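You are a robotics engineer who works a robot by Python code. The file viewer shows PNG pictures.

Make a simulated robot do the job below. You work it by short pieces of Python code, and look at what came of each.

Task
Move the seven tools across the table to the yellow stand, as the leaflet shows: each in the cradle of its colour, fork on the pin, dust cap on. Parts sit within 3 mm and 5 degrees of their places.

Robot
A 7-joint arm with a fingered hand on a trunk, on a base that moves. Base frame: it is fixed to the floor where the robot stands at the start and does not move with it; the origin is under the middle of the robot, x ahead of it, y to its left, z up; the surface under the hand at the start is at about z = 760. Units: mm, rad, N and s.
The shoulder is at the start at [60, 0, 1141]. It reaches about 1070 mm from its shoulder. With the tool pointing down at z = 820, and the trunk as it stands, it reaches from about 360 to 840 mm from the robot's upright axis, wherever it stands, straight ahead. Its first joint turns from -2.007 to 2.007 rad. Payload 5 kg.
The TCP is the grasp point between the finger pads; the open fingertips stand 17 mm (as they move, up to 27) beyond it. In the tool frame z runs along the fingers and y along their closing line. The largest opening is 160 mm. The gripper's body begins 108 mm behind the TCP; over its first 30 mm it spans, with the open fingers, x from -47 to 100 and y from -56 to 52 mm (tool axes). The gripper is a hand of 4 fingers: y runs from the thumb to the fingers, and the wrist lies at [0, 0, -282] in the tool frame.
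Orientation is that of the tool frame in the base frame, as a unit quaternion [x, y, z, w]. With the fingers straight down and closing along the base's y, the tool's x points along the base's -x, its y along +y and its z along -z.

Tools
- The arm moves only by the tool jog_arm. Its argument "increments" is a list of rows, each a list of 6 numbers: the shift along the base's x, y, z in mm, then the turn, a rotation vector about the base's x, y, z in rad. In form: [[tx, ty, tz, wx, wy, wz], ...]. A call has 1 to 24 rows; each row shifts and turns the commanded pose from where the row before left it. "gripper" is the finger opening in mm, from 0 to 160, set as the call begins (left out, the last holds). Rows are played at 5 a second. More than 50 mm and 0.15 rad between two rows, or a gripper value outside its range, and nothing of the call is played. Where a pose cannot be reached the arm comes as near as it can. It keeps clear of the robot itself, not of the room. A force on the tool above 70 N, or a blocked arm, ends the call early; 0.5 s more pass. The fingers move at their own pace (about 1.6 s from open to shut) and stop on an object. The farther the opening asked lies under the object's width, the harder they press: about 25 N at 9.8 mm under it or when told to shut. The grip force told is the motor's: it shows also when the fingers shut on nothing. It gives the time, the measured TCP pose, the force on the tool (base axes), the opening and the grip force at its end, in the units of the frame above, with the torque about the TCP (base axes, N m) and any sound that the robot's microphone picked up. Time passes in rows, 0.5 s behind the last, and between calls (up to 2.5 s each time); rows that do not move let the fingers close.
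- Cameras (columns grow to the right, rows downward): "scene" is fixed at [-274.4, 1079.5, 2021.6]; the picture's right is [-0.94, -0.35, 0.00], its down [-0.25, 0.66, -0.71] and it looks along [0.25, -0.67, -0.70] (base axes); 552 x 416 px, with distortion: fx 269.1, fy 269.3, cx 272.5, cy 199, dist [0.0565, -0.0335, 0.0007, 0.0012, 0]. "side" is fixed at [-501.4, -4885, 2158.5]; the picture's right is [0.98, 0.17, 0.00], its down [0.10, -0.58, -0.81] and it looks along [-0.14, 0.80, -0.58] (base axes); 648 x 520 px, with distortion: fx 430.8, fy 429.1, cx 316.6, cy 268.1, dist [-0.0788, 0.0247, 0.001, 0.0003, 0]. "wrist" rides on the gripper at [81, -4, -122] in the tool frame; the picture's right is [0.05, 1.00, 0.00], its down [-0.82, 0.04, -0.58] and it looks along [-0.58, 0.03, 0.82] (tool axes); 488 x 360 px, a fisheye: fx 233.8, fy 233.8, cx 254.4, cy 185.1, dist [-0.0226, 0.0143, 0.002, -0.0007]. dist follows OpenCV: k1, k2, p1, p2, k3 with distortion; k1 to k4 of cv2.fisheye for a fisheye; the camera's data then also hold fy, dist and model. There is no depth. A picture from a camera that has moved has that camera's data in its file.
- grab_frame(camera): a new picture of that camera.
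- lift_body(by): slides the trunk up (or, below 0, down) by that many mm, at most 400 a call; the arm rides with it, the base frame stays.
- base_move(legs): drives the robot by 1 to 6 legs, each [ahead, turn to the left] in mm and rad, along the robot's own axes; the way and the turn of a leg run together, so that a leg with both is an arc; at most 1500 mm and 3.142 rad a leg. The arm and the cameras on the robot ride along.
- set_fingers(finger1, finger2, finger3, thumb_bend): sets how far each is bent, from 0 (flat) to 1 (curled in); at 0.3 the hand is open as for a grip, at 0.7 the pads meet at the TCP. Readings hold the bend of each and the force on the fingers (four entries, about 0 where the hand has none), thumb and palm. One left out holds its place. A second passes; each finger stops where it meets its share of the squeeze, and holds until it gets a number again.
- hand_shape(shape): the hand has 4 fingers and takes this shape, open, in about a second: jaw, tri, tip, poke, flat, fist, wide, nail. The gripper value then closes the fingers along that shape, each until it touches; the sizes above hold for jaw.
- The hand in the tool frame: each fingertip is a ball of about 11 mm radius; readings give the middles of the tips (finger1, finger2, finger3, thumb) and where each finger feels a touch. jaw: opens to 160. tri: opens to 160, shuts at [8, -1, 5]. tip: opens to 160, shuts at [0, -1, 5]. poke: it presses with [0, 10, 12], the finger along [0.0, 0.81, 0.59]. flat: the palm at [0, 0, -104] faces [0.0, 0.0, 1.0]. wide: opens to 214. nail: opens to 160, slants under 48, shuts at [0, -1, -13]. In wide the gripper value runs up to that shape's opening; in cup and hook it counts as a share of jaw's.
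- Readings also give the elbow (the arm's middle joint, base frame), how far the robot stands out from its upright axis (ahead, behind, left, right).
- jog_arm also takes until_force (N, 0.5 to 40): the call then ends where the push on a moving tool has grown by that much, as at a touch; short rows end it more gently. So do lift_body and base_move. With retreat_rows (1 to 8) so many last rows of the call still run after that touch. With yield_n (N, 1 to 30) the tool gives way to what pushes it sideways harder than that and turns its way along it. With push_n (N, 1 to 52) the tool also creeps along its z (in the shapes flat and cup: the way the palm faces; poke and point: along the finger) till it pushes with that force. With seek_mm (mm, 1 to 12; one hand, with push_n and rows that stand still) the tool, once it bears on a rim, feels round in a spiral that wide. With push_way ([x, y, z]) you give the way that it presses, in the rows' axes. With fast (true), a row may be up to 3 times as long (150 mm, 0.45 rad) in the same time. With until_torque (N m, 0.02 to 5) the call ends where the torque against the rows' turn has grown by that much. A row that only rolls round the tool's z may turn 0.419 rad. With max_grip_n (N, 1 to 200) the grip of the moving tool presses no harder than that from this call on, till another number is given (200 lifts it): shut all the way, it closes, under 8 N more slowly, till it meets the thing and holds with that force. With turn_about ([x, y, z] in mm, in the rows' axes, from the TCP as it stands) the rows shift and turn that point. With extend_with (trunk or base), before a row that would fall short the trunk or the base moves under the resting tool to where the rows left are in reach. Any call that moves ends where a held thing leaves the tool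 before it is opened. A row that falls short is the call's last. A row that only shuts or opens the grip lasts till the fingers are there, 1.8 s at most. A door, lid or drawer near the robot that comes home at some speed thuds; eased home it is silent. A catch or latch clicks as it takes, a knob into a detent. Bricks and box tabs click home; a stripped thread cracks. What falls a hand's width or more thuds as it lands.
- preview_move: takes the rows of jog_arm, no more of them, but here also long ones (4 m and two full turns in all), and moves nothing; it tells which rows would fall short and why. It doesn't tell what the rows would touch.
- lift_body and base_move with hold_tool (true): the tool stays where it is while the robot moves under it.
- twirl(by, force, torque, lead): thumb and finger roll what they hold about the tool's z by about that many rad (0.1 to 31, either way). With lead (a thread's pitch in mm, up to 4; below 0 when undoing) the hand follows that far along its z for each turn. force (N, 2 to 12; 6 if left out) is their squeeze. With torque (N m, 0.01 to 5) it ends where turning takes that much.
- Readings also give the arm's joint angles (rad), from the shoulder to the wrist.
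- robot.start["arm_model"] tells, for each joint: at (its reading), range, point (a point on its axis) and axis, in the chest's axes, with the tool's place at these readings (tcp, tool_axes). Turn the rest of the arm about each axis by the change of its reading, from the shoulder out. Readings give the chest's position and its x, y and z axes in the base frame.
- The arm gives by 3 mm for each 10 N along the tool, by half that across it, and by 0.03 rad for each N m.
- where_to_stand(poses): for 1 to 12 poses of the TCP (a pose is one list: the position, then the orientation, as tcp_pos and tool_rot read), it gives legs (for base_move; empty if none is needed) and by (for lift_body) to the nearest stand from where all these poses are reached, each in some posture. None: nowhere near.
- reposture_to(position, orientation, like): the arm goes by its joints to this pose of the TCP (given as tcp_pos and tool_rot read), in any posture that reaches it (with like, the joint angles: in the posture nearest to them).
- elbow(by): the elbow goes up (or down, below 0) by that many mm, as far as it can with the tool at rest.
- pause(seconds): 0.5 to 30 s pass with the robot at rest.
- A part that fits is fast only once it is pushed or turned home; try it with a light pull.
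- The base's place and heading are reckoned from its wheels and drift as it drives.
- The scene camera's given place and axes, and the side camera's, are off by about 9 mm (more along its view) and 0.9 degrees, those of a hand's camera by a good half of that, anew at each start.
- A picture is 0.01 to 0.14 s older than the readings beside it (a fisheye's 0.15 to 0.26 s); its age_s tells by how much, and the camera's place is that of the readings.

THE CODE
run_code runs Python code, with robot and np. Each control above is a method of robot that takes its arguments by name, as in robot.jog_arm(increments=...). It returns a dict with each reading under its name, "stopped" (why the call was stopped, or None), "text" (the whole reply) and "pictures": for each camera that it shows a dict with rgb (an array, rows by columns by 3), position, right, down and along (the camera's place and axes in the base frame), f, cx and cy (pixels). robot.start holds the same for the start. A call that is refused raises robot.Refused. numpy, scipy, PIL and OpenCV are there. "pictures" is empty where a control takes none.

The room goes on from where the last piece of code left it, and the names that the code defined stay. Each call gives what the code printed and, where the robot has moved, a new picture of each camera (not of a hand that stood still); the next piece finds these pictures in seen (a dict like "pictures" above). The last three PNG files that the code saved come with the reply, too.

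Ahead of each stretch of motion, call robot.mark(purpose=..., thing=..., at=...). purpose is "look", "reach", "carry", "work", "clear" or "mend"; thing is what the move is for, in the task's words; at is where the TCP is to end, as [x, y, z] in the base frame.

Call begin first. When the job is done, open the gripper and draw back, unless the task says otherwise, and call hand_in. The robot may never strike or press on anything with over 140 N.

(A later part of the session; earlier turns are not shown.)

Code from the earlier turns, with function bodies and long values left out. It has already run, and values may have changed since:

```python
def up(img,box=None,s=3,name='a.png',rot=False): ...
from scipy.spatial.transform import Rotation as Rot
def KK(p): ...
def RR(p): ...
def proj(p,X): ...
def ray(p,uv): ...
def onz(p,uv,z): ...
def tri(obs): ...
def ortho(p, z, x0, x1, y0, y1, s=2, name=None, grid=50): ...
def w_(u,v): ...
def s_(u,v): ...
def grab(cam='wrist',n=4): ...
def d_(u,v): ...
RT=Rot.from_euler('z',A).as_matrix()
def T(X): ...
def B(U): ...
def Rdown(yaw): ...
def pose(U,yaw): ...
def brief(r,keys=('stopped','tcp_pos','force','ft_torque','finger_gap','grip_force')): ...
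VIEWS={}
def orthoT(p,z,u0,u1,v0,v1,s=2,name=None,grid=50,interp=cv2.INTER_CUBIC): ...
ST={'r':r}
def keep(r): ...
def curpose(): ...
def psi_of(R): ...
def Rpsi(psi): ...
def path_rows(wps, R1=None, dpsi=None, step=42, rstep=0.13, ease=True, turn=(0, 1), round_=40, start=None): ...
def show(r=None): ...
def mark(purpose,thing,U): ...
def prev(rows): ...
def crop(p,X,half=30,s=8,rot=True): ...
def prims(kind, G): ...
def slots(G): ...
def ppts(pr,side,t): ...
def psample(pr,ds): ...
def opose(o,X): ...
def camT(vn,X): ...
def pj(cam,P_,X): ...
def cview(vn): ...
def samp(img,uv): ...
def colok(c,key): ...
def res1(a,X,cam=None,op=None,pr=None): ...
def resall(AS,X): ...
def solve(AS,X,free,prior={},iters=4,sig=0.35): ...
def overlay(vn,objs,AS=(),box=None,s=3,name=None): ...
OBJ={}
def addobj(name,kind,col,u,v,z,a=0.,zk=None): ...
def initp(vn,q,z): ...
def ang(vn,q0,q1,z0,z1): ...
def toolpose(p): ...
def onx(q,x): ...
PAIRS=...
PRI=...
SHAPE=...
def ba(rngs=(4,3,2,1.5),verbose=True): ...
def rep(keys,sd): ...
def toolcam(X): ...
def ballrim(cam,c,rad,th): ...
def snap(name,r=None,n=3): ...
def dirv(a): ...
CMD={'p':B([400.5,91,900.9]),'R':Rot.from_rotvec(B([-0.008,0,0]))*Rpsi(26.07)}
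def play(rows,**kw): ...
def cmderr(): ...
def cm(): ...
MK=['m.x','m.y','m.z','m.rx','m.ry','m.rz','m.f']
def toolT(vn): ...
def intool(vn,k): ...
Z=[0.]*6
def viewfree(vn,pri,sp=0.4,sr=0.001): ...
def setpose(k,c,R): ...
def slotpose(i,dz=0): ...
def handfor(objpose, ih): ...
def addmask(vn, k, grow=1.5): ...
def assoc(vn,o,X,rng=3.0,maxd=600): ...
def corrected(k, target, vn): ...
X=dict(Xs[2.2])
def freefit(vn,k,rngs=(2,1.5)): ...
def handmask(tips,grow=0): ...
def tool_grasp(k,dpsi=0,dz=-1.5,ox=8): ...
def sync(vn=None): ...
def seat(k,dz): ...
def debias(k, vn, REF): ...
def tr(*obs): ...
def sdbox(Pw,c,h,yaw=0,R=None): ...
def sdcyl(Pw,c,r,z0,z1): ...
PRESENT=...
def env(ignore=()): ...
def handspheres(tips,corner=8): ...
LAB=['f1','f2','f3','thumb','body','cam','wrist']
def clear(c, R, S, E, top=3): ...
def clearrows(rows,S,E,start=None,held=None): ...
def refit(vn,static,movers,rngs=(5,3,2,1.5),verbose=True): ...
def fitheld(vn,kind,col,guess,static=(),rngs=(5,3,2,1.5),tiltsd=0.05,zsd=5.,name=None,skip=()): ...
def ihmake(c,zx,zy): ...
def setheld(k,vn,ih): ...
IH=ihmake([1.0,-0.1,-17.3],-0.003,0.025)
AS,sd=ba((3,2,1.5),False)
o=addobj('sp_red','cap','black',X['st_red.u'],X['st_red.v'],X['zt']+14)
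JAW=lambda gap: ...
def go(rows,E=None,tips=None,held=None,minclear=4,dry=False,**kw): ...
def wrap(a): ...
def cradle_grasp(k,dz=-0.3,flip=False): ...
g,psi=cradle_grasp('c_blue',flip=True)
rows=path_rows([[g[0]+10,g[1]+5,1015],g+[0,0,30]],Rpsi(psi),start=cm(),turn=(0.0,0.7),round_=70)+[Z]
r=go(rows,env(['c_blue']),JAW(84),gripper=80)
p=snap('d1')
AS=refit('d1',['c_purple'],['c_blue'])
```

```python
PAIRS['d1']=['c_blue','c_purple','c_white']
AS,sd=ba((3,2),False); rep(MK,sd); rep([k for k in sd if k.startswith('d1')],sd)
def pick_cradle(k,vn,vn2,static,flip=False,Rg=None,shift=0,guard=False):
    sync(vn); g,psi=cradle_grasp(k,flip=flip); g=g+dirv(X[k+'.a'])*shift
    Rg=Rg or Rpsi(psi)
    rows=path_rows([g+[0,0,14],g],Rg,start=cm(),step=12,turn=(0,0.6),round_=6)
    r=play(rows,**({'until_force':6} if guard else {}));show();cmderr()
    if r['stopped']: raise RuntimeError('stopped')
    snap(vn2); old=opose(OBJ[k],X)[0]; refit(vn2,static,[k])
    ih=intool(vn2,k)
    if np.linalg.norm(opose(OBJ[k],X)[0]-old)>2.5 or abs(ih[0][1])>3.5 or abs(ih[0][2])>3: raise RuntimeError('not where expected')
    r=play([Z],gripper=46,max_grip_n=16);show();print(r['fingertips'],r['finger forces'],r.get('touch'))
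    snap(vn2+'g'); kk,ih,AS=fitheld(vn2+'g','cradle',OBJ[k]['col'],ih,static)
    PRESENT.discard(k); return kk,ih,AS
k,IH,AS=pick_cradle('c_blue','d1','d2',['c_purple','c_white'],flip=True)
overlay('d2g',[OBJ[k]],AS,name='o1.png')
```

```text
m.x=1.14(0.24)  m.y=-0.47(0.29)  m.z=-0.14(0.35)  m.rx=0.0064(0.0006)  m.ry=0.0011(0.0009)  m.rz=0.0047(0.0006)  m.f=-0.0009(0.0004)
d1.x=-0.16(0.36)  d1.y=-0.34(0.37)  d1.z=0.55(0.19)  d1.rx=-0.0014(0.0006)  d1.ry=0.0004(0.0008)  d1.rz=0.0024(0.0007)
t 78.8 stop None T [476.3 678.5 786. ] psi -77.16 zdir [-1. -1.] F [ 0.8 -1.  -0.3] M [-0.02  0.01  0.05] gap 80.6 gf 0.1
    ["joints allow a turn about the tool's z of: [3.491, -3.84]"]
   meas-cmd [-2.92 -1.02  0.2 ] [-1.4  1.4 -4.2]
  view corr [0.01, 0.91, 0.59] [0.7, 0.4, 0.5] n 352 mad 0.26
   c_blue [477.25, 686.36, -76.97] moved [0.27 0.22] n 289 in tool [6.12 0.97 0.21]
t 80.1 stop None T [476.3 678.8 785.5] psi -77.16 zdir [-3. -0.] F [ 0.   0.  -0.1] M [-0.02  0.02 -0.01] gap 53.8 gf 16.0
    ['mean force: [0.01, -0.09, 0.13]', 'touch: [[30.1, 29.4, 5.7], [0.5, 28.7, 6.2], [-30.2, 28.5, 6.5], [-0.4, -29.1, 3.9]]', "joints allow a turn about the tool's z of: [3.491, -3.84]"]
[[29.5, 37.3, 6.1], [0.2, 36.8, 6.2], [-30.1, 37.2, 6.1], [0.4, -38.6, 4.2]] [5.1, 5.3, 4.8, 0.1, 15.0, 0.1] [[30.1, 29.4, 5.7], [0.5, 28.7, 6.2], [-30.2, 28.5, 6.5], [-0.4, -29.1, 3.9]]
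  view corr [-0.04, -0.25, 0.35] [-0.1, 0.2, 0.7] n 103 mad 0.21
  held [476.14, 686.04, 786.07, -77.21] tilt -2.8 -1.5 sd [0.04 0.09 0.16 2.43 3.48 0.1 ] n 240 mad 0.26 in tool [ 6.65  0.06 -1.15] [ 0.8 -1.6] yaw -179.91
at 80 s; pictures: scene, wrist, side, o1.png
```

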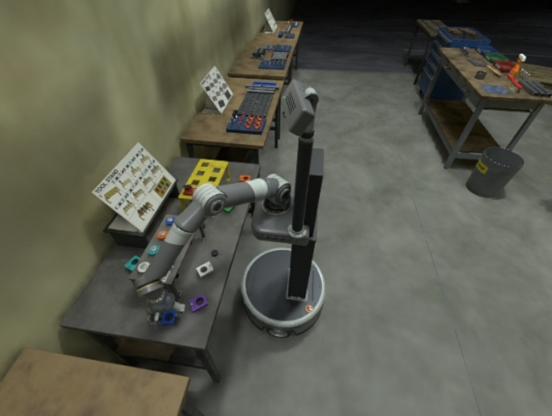

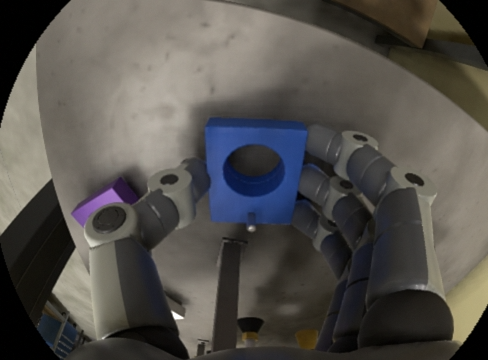

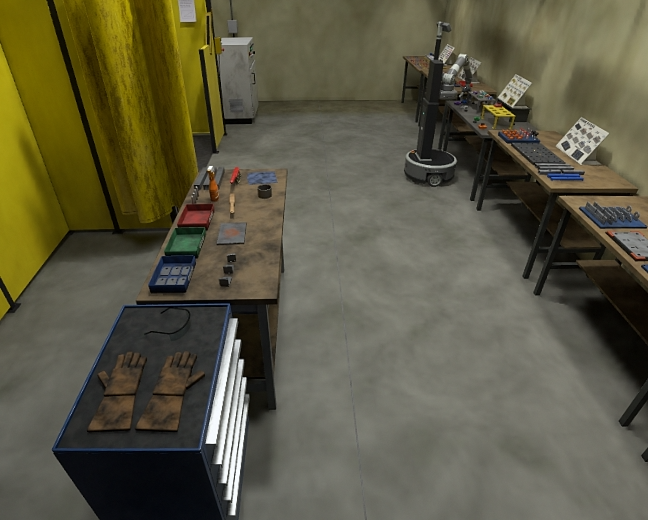

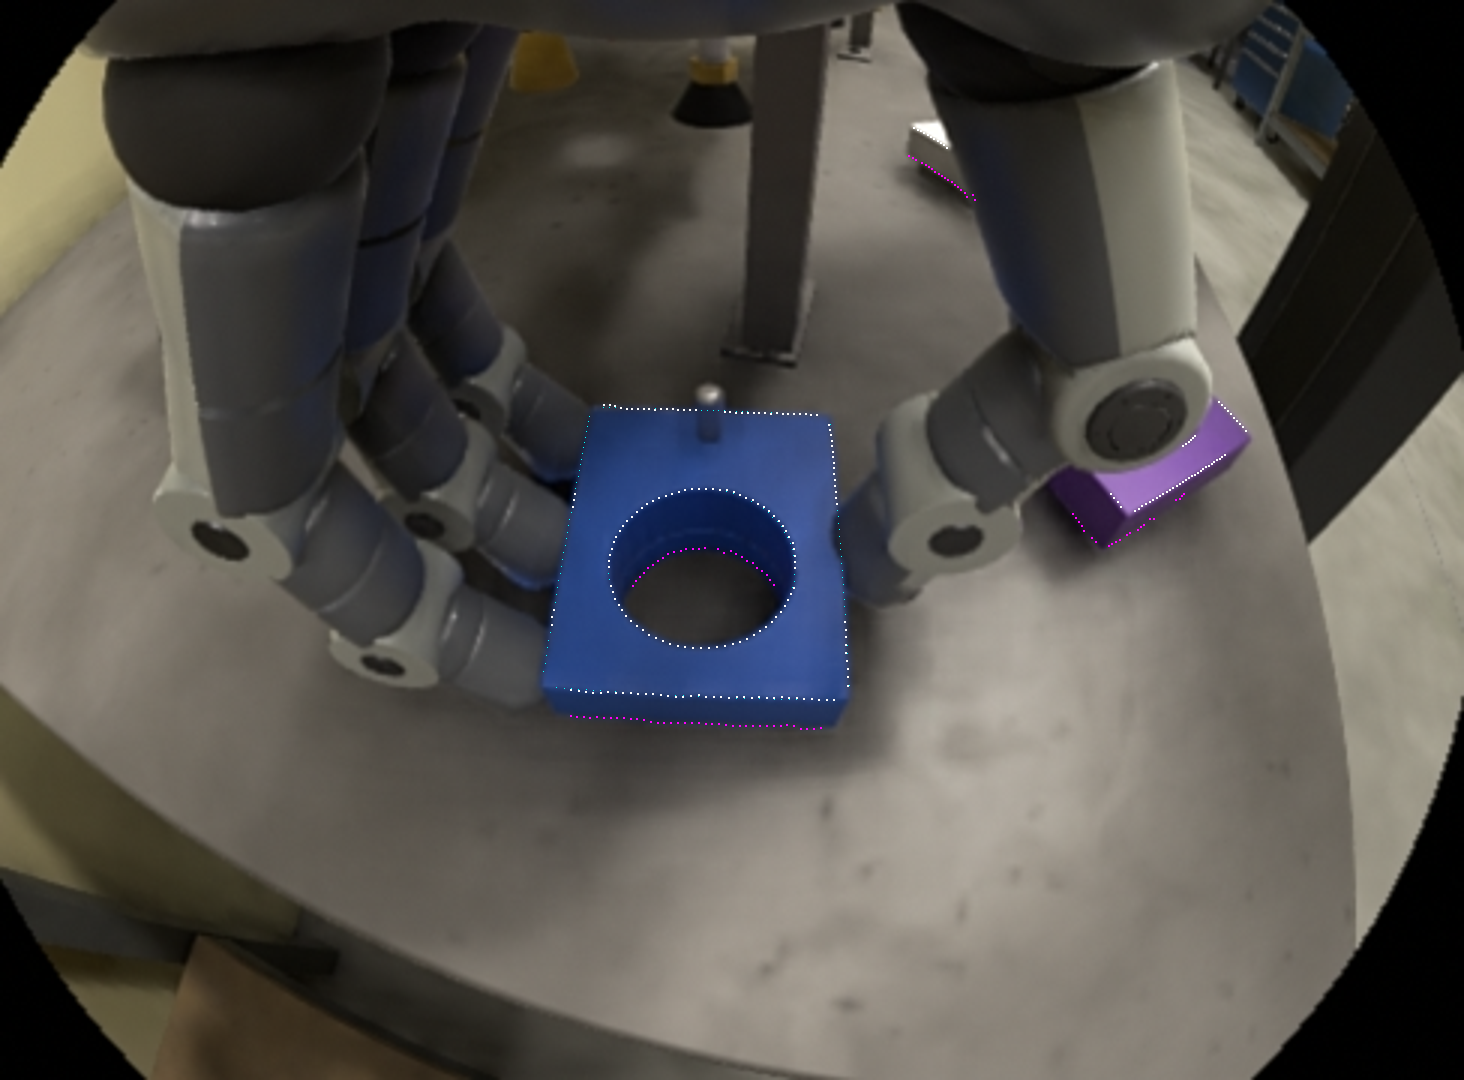

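```python
def heldspheres(kind,ih,L=135):
    S=[]
    if kind=='cradle':
        for x in np.linspace(-24,38,6):
            for y in np.linspace(-24,24,5): S.append([x,y,-11,5])
        for x in(-20,0,20):
            for y in(-20,0,20): S.append([x,y,-21.5,4])
    elif kind=='tool':
        for z in np.linspace(-30,-L+18,8): S.append([0,0,z,18])
        S+= [[40,0,-15,9],[0,0,-5,26]]
    else:
        for a in np.linspace(0,6.28,8,endpoint=False): S.append([12*np.cos(a),12*np.sin(a),-7,7])
    S=np.array(S,float); return np.c_[S[:,:3]@ih[1].T+ih[0],S[:,3],np.full(len(S),7)]
LAB.append('held')
def play(rows,**kw):
    chunks=[]; rows=list(rows)
    nz=len(rows)
    while nz>0 and not any(rows[nz-1]): nz-=1
    if len(rows)>24 and nz<=24: chunks=[rows[:24]] if len(rows)-24<=0 else [rows[:nz],None]
    else:
        k=int(np.ceil(len(rows)/24)); m=int(np.ceil(len(rows)/k)); chunks=[rows[i:i+m] for i in range(0,len(rows),m)]
    for ch in chunks:
        if ch is None: r=keep(robot.pause(seconds=0.5)); continue
        r=keep(robot.jog_arm(increments=ch,**kw))
        for w in ch: CMD['p']=CMD['p']+w[:3]; CMD['R']=Rot.from_rotvec(w[3:])*CMD['R']
        if r['stopped']:
            CMD['p'],CMD['R']=curpose(); break
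    return r
def envx(ignore=(),drop=()):
    return {k:v for k,v in env(ignore).items() if k not in drop}
sync('d2g'); g=T(CMD['p'])
hp,hR=handfor(slotpose(1,X['cH']+10),IH);print(hp,psi_of(hR))
dps=wrap(psi_of(hR)-psi_of(CMD['R']));print(dps)
rows=path_rows([[g[0],g[1]+3,1002],[hp[0],hp[1],1002],hp],hR,start=cm(),turn=(0.2,0.82),round_=[60,35],step=48)+[Z,Z]
mark('carry','blue cradle',hp-[0,0,19])
r=go(rows,env(),held=heldspheres('cradle',IH))
p=snap('d3')
k,IH,AS=fitheld('d3','cradle','blue',IH,['stand'])
print(slotpose(1,X['cT'])[0],X['stand.a'])
overlay('d3',[OBJ[k],OBJ['stand']],AS,name='o1.png');print(r['joint angles'])
```

```text
[619.64 -87.96 935.61] -179.27405547753318
-102.15248174698229
plan 26 rows; every row is in reach ; clear (9.3, 'stand', 'held', 23)
t 85.9 stop None T [619.5 -88.5 934.2] psi -179.21 zdir [ 1. -8.] F [ 0.9  0.3 -0.7] M [-0.03 -0.03 -0.01] gap 53.2 gf 16.8
    ['mean force: [0.03, -0.21, -0.81]', 'touch: [[29.0, 29.3, 5.2], [0.4, 28.8, 5.6], [-29.4, 28.8, 6.5], [-0.6, -28.3, 4.1]]']
   meas-cmd [-0.14 -0.52 -1.41] [-9.7 -0.4  1.1]
  view corr [0.83, 0.71, 0.94] [0.5, 0.5, -0.3] n 458 mad 0.18
  held [627.17, -86.93, 936.59, -179.85] tilt 6.2 -15.7 sd [0.11 0.04 0.2  3.86 2.73 0.11] n 171 mad 0.26 in tool [ 6.86  0.04 -1.75] [-14.   12.6] yaw -179.39
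[626.28 -87.95 916.97] 0.6387069363653579
[0.045, 0.709, -0.55, 1.6, 0.124, 1.112, 0.546]
at 86 s; pictures: scene, wrist, side, o1.png
```

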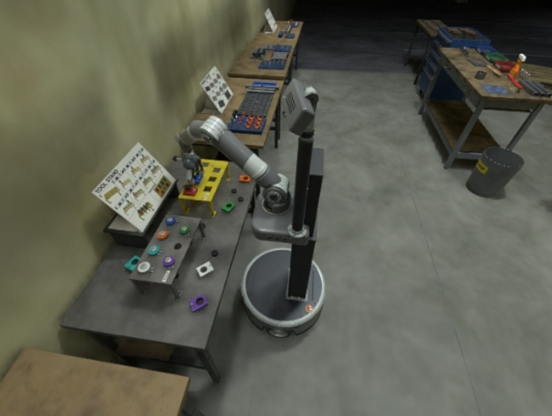

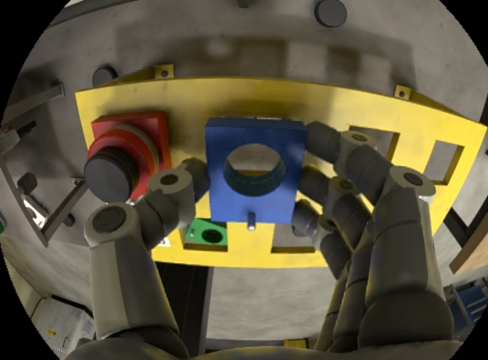

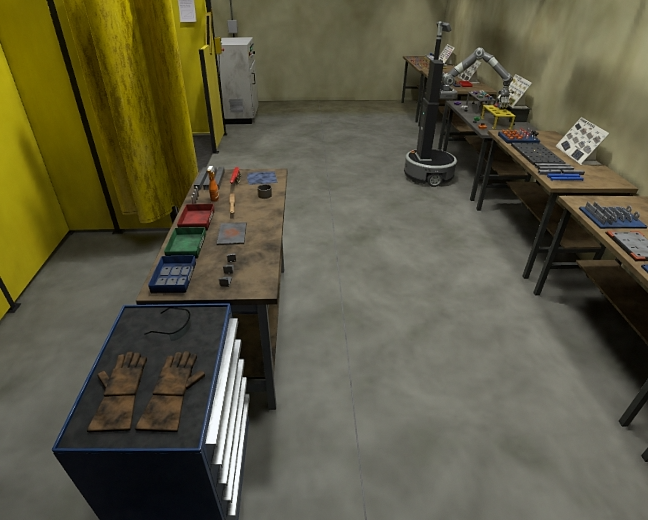

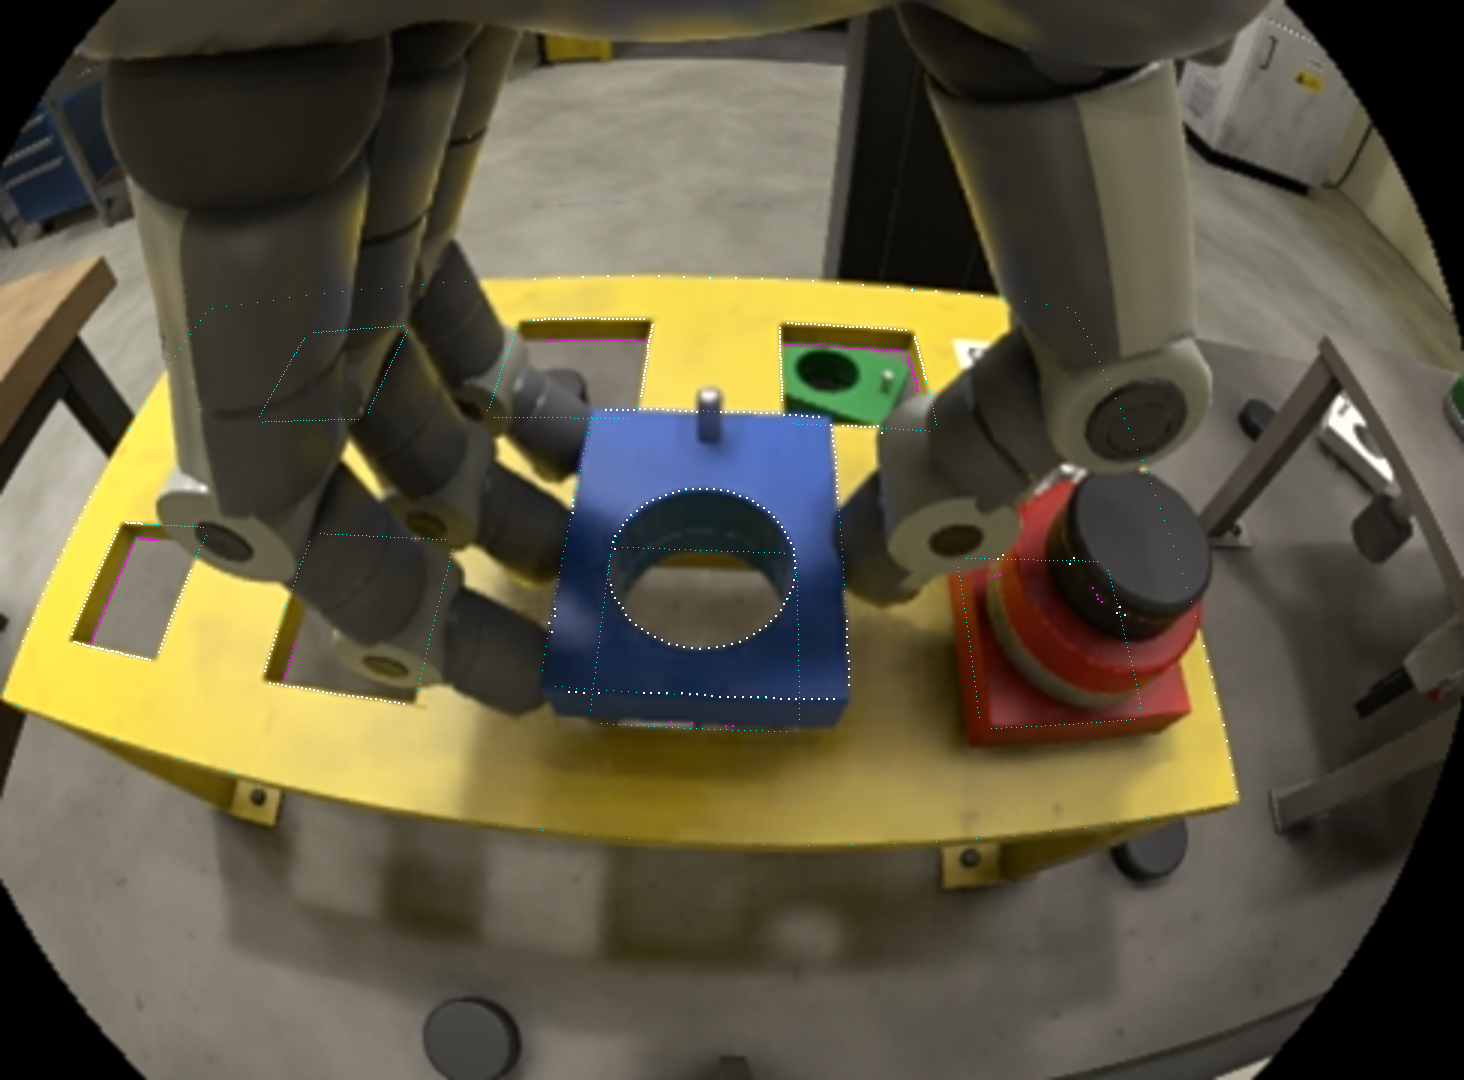

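```python
src=open('fit3.py').read()
src=src.replace("if ip in o.get('skip',()): continue","if ip in o.get('skip',()) or (o['kind']=='stand' and ip in p.get('skip',())): continue")
src=src.replace("(colok(cin,key)|((key=='white')&(lev==1)))","(colok(cin,key)|((key=='white')&(lev==1))|bool(o.get('loose') and lev==1))")
open('fit4.py','w').write(src); exec(src)
FILLED=[0]
_snap=snap
def snap(name,r=None,n=3):
    p=_snap(name,r,n); p['skip']=tuple(FILLED); return p
for v in('r5','t3','t4','t5','t6','c4','c5','c6','c7','d3'): VIEWS[v]['skip']=(0,)
PAIRS['d3']=['stand','p6']
AS,sd=ba((3,2,1.5),False); rep(MK+['sW','sP','sQ','s0','s1','s2','s3'],sd); rep([k for k in sd if k.startswith(('d3','stand','p6'))],sd)
_fh=fitheld
def fitheld(vn,kind,col,guess,static=(),rngs=(5,3,2,1.5),tiltsd=0.05,zsd=5.,**kw):
    k,ih,AS=_fh(vn,kind,col,guess,static,rngs,tiltsd,zsd,**kw)
    if kind=='cradle':
        o=OBJ[k]; o['loose']=True; fr=[k+'.'+s for s in ['u','v','z','rx','ry','a']]
        for rg in(1.5,1.5):
            AS1=assoc(vn,o,X,rg); sd,r=solve(AS1,X,fr,{},2)
        ih=intool(vn,k); AS=[a for a in AS if a['o'] is not o]+AS1
        c,R=opose(o,X); print('  loose',[round(float(X[k+'.'+s]),2) for s in 'uvza'],'tilt',round(X[k+'.rx']*1000,1),round(X[k+'.ry']*1000,1),'n',len(r),'mad %.2f'%(np.median(np.abs(r))*1.48),'spigot',c-X['cH']*R[:,2])
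    return k,ih,AS
k,IH,AS=fitheld('d3','cradle','blue',IH,['stand'])
print(slotpose(1,0)[0],X['stand.a'])
overlay('d3',[OBJ[k],OBJ['stand']],AS,box=(195,100,320,240),s=8,name='o1.png')
```

```text
m.x=0.95(0.18)  m.y=-0.68(0.22)  m.z=-0.44(0.31)  m.rx=0.0057(0.0006)  m.ry=0.0006(0.0009)  m.rz=0.0049(0.0005)  m.f=-0.0009(0.0004)  sW=49.06(0.06)  sP=93.86(0.08)  sQ=95.77(0.08)  s0=-147.34(0.13)  s1=51.64(0.07)  s2=-335.51(0.33)  s3=53.55(0.06)
d3.x=0.20(0.34)  d3.y=0.25(0.32)  d3.z=0.68(0.15)  d3.rx=0.0005(0.0006)  d3.ry=0.0007(0.0006)  d3.rz=-0.0005(0.0006)  p6.u=753.22(0.33)  p6.v=-171.49(0.31)  stand.u=625.02(0.20)  stand.v=5.62(0.19)  stand.a=0.60(0.04)  stand.z=901.33(0.30)
  view corr [0.16, 0.25, 0.75] [0.6, 0.4, -0.4] n 443 mad 0.14
  held [626.8, -87.18, 936.51, -179.87] tilt 6.1 -15.8 sd [0.11 0.04 0.2  3.86 2.73 0.11] n 170 mad 0.25 in tool [ 7.14 -0.15 -1.86] [-13.9  12.4] yaw -179.38
  loose [626.99, -87.2, 936.81, -179.85] tilt 3.8 -17.9 n 227 mad 0.31 spigot [627.45 -87.1  911.27]
[626.   -88.24 901.33] 0.6013523150192284
at 86 s; pictures: o1.png
```

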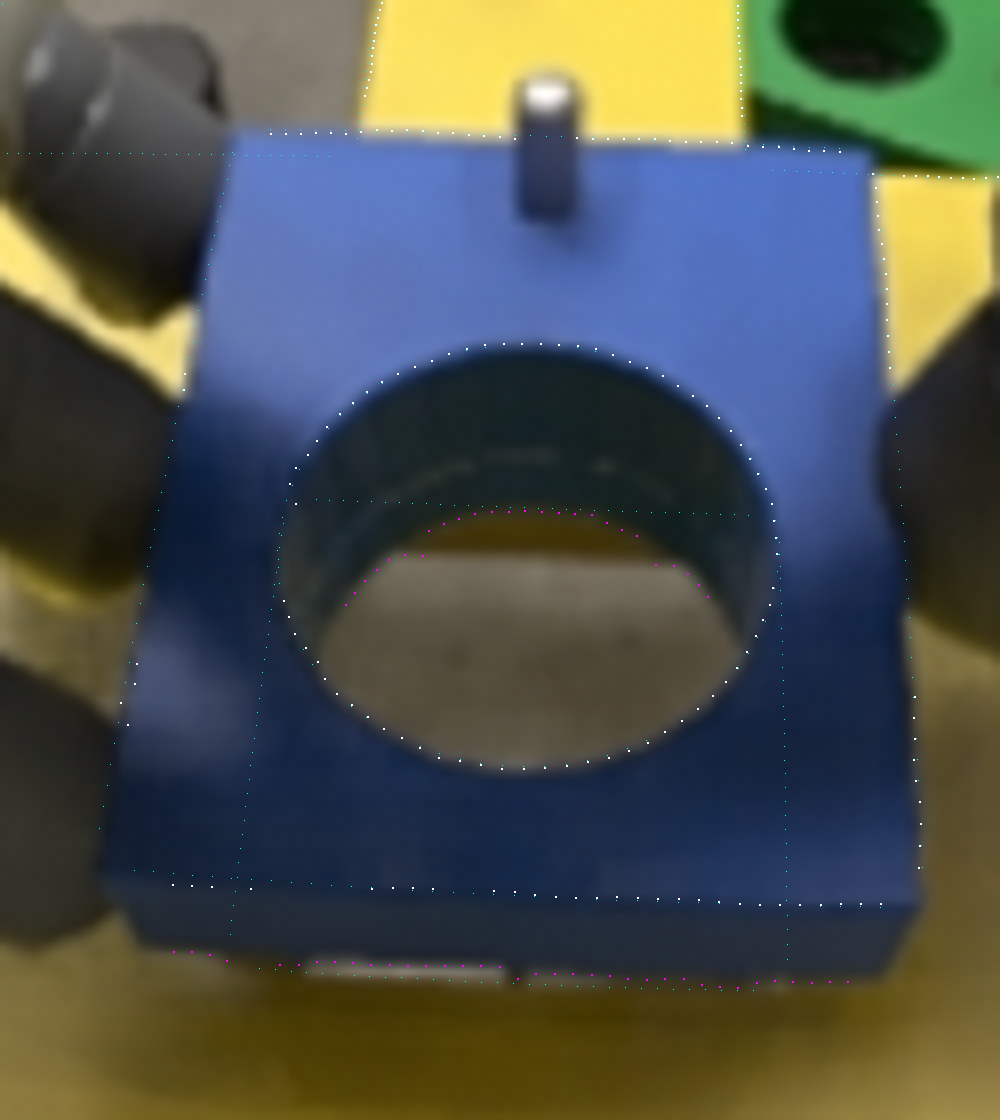

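```python
def spig(k):
    c,R=opose(OBJ[k],X); return c-X['cH']*R[:,2]
def align_cradle(k,vn,vn2,i,ih,h=3.5,bias=0.2):
    sync(vn); tg=slotpose(i,X['cH']+h); tg=(tg[0]-toolT(vn)[1][:,0]*bias,tg[1])
    tp,tR=corrected(k,tg,vn)
    r=play(path_rows([tp],tR,start=cm(),step=3,ease=False)+[Z,Z]);show()
    snap(vn2); k2,ih,AS=fitheld(vn2,'cradle',OBJ[k]['col'],ih,['stand'])
    e=spig(k2)-slotpose(i)[0]; print('  error',e,'yaw %.2f'%wrap(X[k2+'.a']-180-X['stand.a']))
    return k2,ih,e
k,IH,e=align_cradle(k,'d3','d4',1,IH)
```

```text
t 86.9 stop None T [619.4 -90.  929.3] psi -178.87 zdir [-14.  -5.] F [ 0.2  0.5 -0.9] M [-0.   -0.01  0.04] gap 53.2 gf 16.1
    ['mean force: [-0.12, 0.31, -0.31]', 'touch: [[29.9, 29.6, 6.4], [-0.1, 29.1, 5.8], [-30.7, 29.1, 6.1], [0.1, -29.4, 4.2]]', "joints allow a turn about the tool's z of: [3.84, -4.189]"]
  view corr [-0.57, 0.84, -0.7] [1.1, 1.0, 1.6] n 447 mad 0.19
  held [625.96, -87.46, 931.02, -179.33] tilt 9.6 -1.2 sd [0.12 0.04 0.21 3.92 2.81 0.11] n 163 mad 0.26 in tool [ 7.24 -0.15 -2.04] [-15.8  12.2] yaw -179.41
  loose [626.26, -87.51, 931.5, -179.35] tilt 8.0 -6.0 n 222 mad 0.33 spigot [626.41 -87.3  905.96]
  error [0.41 0.93 4.63] yaw 0.05
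at 87 s; pictures: scene, wrist, side
```

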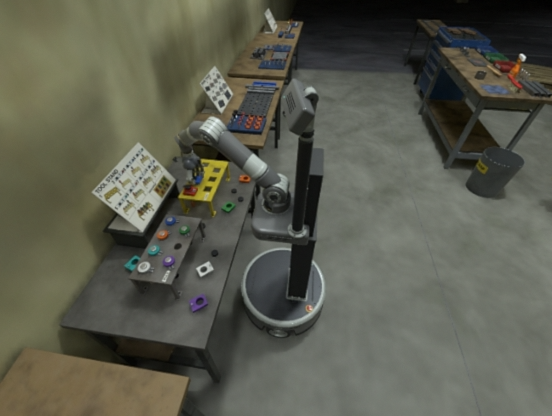

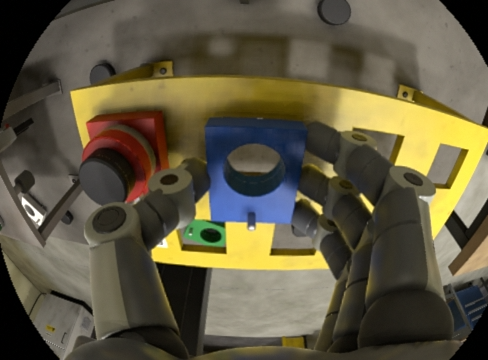

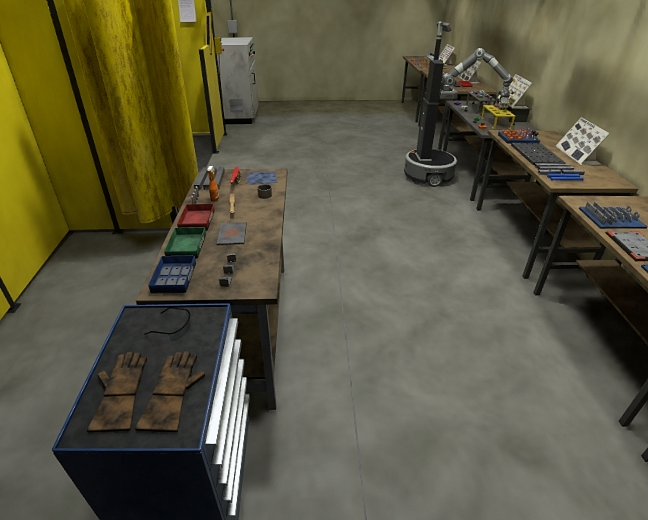

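```python
def sink(e,depth,f=3.5,dz=2.0,first=1.0):
    n=int(np.ceil((depth-first)/dz))
    rows=[list(map(float,np.r_[B([-e[0],-e[1],-first]),0,0,0]))]+[[0,0,-float((depth-first)/n),0,0,0]]*n
    r=play(rows,until_force=f); show(); print(r['finger forces'],r.get('touch')); return r
r=sink(e+[0.1,0,0],e[2]+8)
snap('d5'); k,IH,AS=fitheld('d5','cradle','blue',IH,['stand']); e=spig(k)-slotpose(1)[0]; print('error',e,'yaw %.2f'%wrap(X[k+'.a']-180-X['stand.a']))
```

```text
t 88.5 stop None T [618.6 -88.6 918.1] psi -178.99 zdir [-12.  -3.] F [0.4 0.7 2.9] M [-0.06 -0.11 -0.01] gap 53.2 gf 15.9
    ['touch: [[32.0, 31.2, 9.6], [0.2, 29.6, 5.7], [-30.0, 28.8, 6.2], [0.7, -28.0, 4.8]]', "joints allow a turn about the tool's z of: [3.84, -4.189]"]
[7.5, 5.1, 4.9, 0.0, 15.8, 0.1] [[32.0, 31.2, 9.6], [0.2, 29.6, 5.7], [-30.0, 28.8, 6.2], [0.7, -28.0, 4.8]]
  view corr [-1.73, 1.17, 1.03] [0.9, 3.4, -0.2] n 464 mad 0.17
  held [625.46, -88.81, 920.5, -179.51] tilt 9.7 10.0 sd [0.1  0.04 0.18 3.34 2.36 0.1 ] n 195 mad 0.19 in tool [ 6.85 -0.17 -1.28] [-4.7 12.2] yaw -179.25
  loose [625.61, -88.83, 920.73, -179.53] tilt 8.1 7.5 n 238 mad 0.24 spigot [625.42 -88.62 895.19]
error [-0.58 -0.39 -6.14] yaw -0.13
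at 89 s; pictures: scene, wrist, side
```

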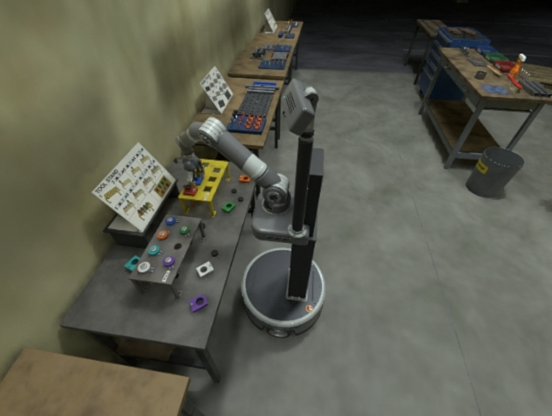

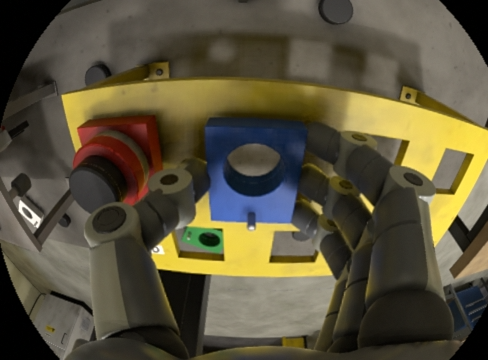

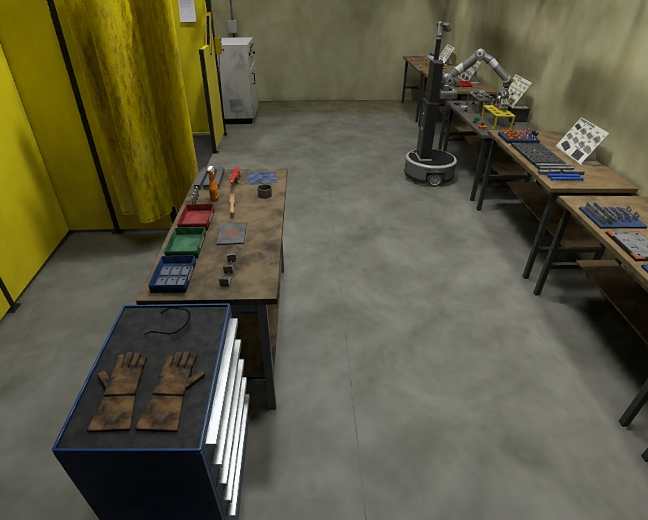

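```python
def release_cradle(col,i):
    sync(); mark('clear',col+' cradle',T(CMD['p'])+[0,0,70])
    r=play([[0,0,0.8,0,0,0],Z,Z],gripper=65); show(); print(r.get('touch'))
    FILLED.append(i); c,R=slotpose(i,X['cT'])
    o=addobj('s_'+col,'cradle',col,c[0],c[1],c[2],180+X['stand.a']); PRESENT.add('s_'+col)
def check_cradle(col,i,vn):
    k='s_'+col; AS=refit(vn,['stand'],[],verbose=False); o=OBJ[k]
    fr=[k+'.'+s for s in ['u','v','z','rx','ry','a']]; X.setdefault(k+'.rx',0.);X.setdefault(k+'.ry',0.)
    for rg in(4,3,2,1.5):
        AS1=assoc(vn,o,X,rg); sd,r=solve(AS1,X,fr,{},2)
    c=slotpose(i,X['cT'])[0]
    print('  seated?',opose(o,X)[0]-c,'tilt',round(X[k+'.rx']*1000,1),round(X[k+'.ry']*1000,1),'yaw %.2f'%wrap(X[k+'.a']-180-X['stand.a']),'n',len(r),'mad %.2f'%(np.median(np.abs(r))*1.48))
    dz=X[k+'.z']-c[2]; X[k+'.z']=c[2]; X[k+'.rx']=X[k+'.ry']=0.
    for rg in(2,1.5):
        AS1=assoc(vn,o,X,rg); sd,r=solve(AS1,X,[k+'.u',k+'.v',k+'.a'],{},2)
    print('  flat fit',opose(o,X)[0]-c,'yaw %.2f'%wrap(X[k+'.a']-180-X['stand.a']),'mad %.2f'%(np.median(np.abs(r))*1.48))
    return AS+AS1
release_cradle('blue',1)
g=T(CMD['p'])
rows=path_rows([[g[0],g[1],985],[600,-40,1010]],Rpsi(-135),start=cm(),turn=(0.45,1),rstep=0.145,round_=25)+[Z]
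r=go(rows,envx(drop=['stand']),minclear=0)
snap('d6'); AS=check_cradle('blue',1,'d6')
overlay('d6',[OBJ['s_blue'],OBJ['stand']],AS,name='o1.png')
E=env(['t_blue'])
for ox in(8,10):
    g,psi=tool_grasp('t_blue',ox=ox); print(g,psi,[clear(g,Rpsi(psi),handspheres(t),{k:v for k,v in E.items() if k!='rack'},2) for t in (JAW(70),[[30,25,5],[0,33,6],[-30,21,6],[0,-34,4]])])
```

```text
t 90.4 stop None T [618.1 -88.6 918.1] psi -178.87 zdir [-11.  -5.] F [-0.1  1.6  1.5] M [-0.06 -0.08  0.04] gap 64.1 gf 0.1
    ['mean force: [-0.06, 0.34, 1.85]', 'touch: [[35.5, 43.6, 18.5], -, -, -]', "joints allow a turn about the tool's z of: [3.84, -4.189]"]
[[35.5, 43.6, 18.5], None, None, None]
plan 10 rows; every row is in reach ; clear (2.5, 's_blue', 'f2', 0)
t 92.6 stop None T [ 599.5  -41.3 1008.4] psi -135.04 zdir [-0. -6.] F [-0.8 -0.6 -0.6] M [0. 0. 0.] gap 64.5 gf 0.0
    ["joints allow a turn about the tool's z of: [4.712, -3.316]"]
   meas-cmd [-0.51 -1.35 -1.6 ] [-6.3  0.2 -0.7]
  seated? [-0.56 -0.05  0.15] tilt -6.7 -9.8 yaw 1.30 n 119 mad 0.20
  flat fit [-0.5  -0.09  0.  ] yaw 1.22 mad 0.24
[629.33 266.44 935.51] 22.12348810889398 [[(1.3, 't_orange', 'f3'), (10.4, 'rl2', 'thumb')], [(13.3, 'rl2', 'thumb'), (14.0, 't_orange', 'f2')]]
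[631.19 267.19 935.51] 22.12348810889398 [[(1.5, 't_orange', 'f3'), (9.8, 'rl2', 'thumb')], [(12.6, 'rl2', 'thumb'), (14.8, 't_orange', 'f2')]]
at 93 s; pictures: scene, wrist, side, o1.png
```

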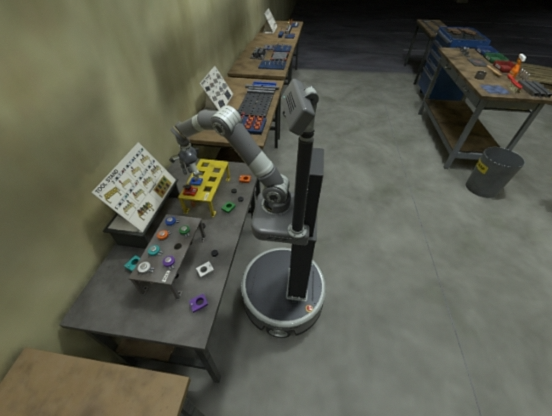

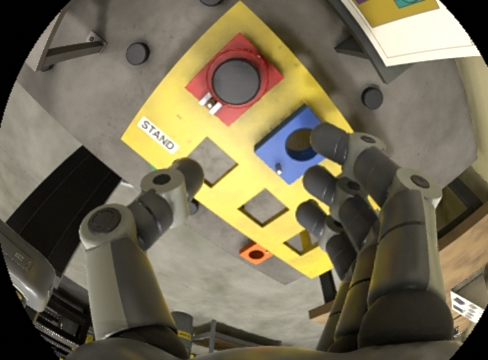

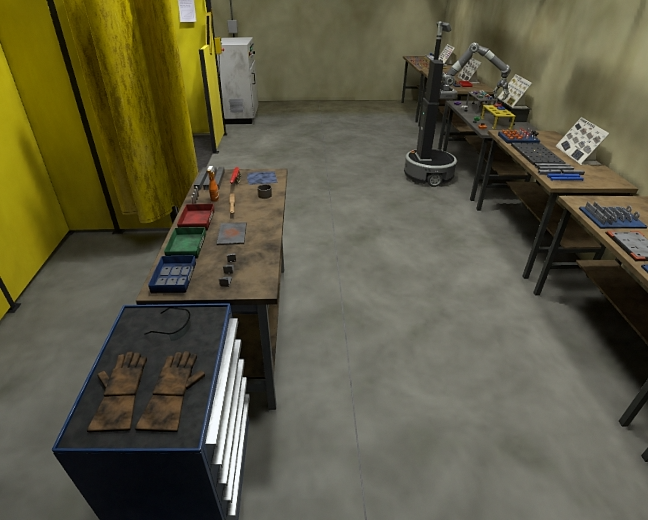

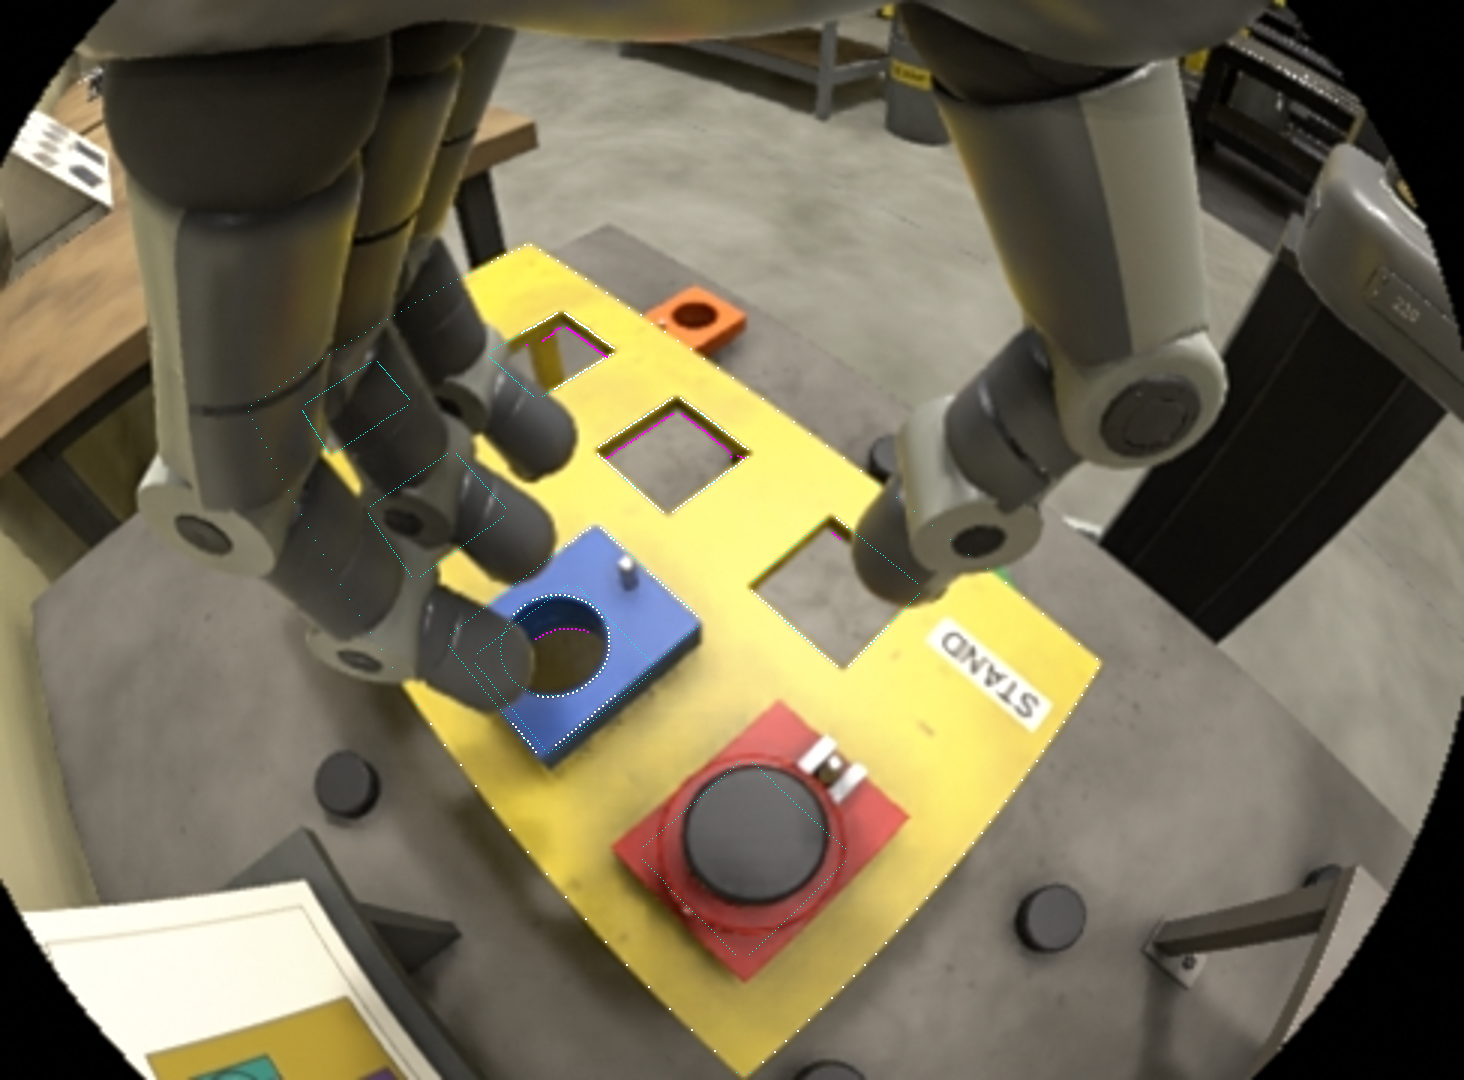

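```python
CLOSED=[[30,25,5],[0,33,6],[-30,21,6],[0,-34,4]]
def scan_tool(k,i,ox=9,gap=68):
    E={a:b for a,b in env([k]).items() if a not in('rack','rl1','rl2','rl3','rl4')}
    col=OBJ[k]['col']; E2={a:b for a,b in env(['s_'+col]).items() if a!='stand'}
    for dp in(-40,-30,-20,-10,0,10):
        g,psi=tool_grasp(k,dp,-0.5,ox); c=slotpose(i,X['cT']+19.5)[0]; Rm=RT.T@Rpsi(dp).as_matrix()
        print(dp,round(psi),clear(g,Rpsi(psi),handspheres(JAW(gap)),E,1),clear(c-Rm[:,0]*ox,Rpsi(dp),handspheres(JAW(62)),E2,1))
scan_tool('t_blue',1)
```

```text
-40 -18 [(4.6, 't_orange', 'f1')] [(11.3, 'st_red', 'f1')]
-30 -8 [(0.4, 't_orange', 'f1')] [(8.1, 'st_red', 'f1')]
-20 2 [(-0.1, 't_orange', 'f1')] [(7.9, 'st_red', 'f1')]
-10 12 [(5.7, 't_orange', 'f1')] [(10.3, 'st_red', 'f1')]
0 22 [(2.5, 't_orange', 'f3')] [(12.4, 'st_red', 'f2')]
10 32 [(-2.9, 't_orange', 'f3')] [(10.8, 'st_red', 'f2')]
at 93 s; pictures: none, as the robot has not moved
```

```python
sync('d6')
DP=-8
g,psi=tool_grasp('t_blue',DP,-0.5,9)
mark('reach','blue tool',g)
rows=path_rows([[g[0],g[1],1010],g+[0,0,36]],Rpsi(psi),start=cm(),turn=(0,0.9),rstep=0.148,round_=30)+[Z]
r=go(rows,env(),JAW(68),gripper=68)
snap('e1'); AS=refit('e1',['t_green','t_orange','p2','p3'],['t_blue'])
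overlay('e1',[OBJ[k] for k in ['t_green','t_orange','t_blue']],AS,name='o1.png')
```

```text
plan 21 rows; every row is in reach ; clear (24.4, 't_blue', 'f2', 19)
t 97.2 stop None T [628.6 263.6 974.3] psi 14.27 zdir [-6. -4.] F [ 0.2 -0.1 -0.3] M [ 0.01 -0.05 -0.03] gap 67.7 gf 0.0
    ["joints allow a turn about the tool's z of: [6.283, -1.396]"]
   meas-cmd [-2.15 -2.07  1.79] [-4.1  5.9  2.5]
  view corr [-0.47, -0.62, -0.2] [0.7, -1.2, -4.3] n 368 mad 0.44
   t_blue [621.89, 262.48, -158.47] moved [-0.22 -0.48] n 157 in tool [ 6.14  0.55 36.1 ]
at 97 s; pictures: scene, wrist, side, o1.png
```

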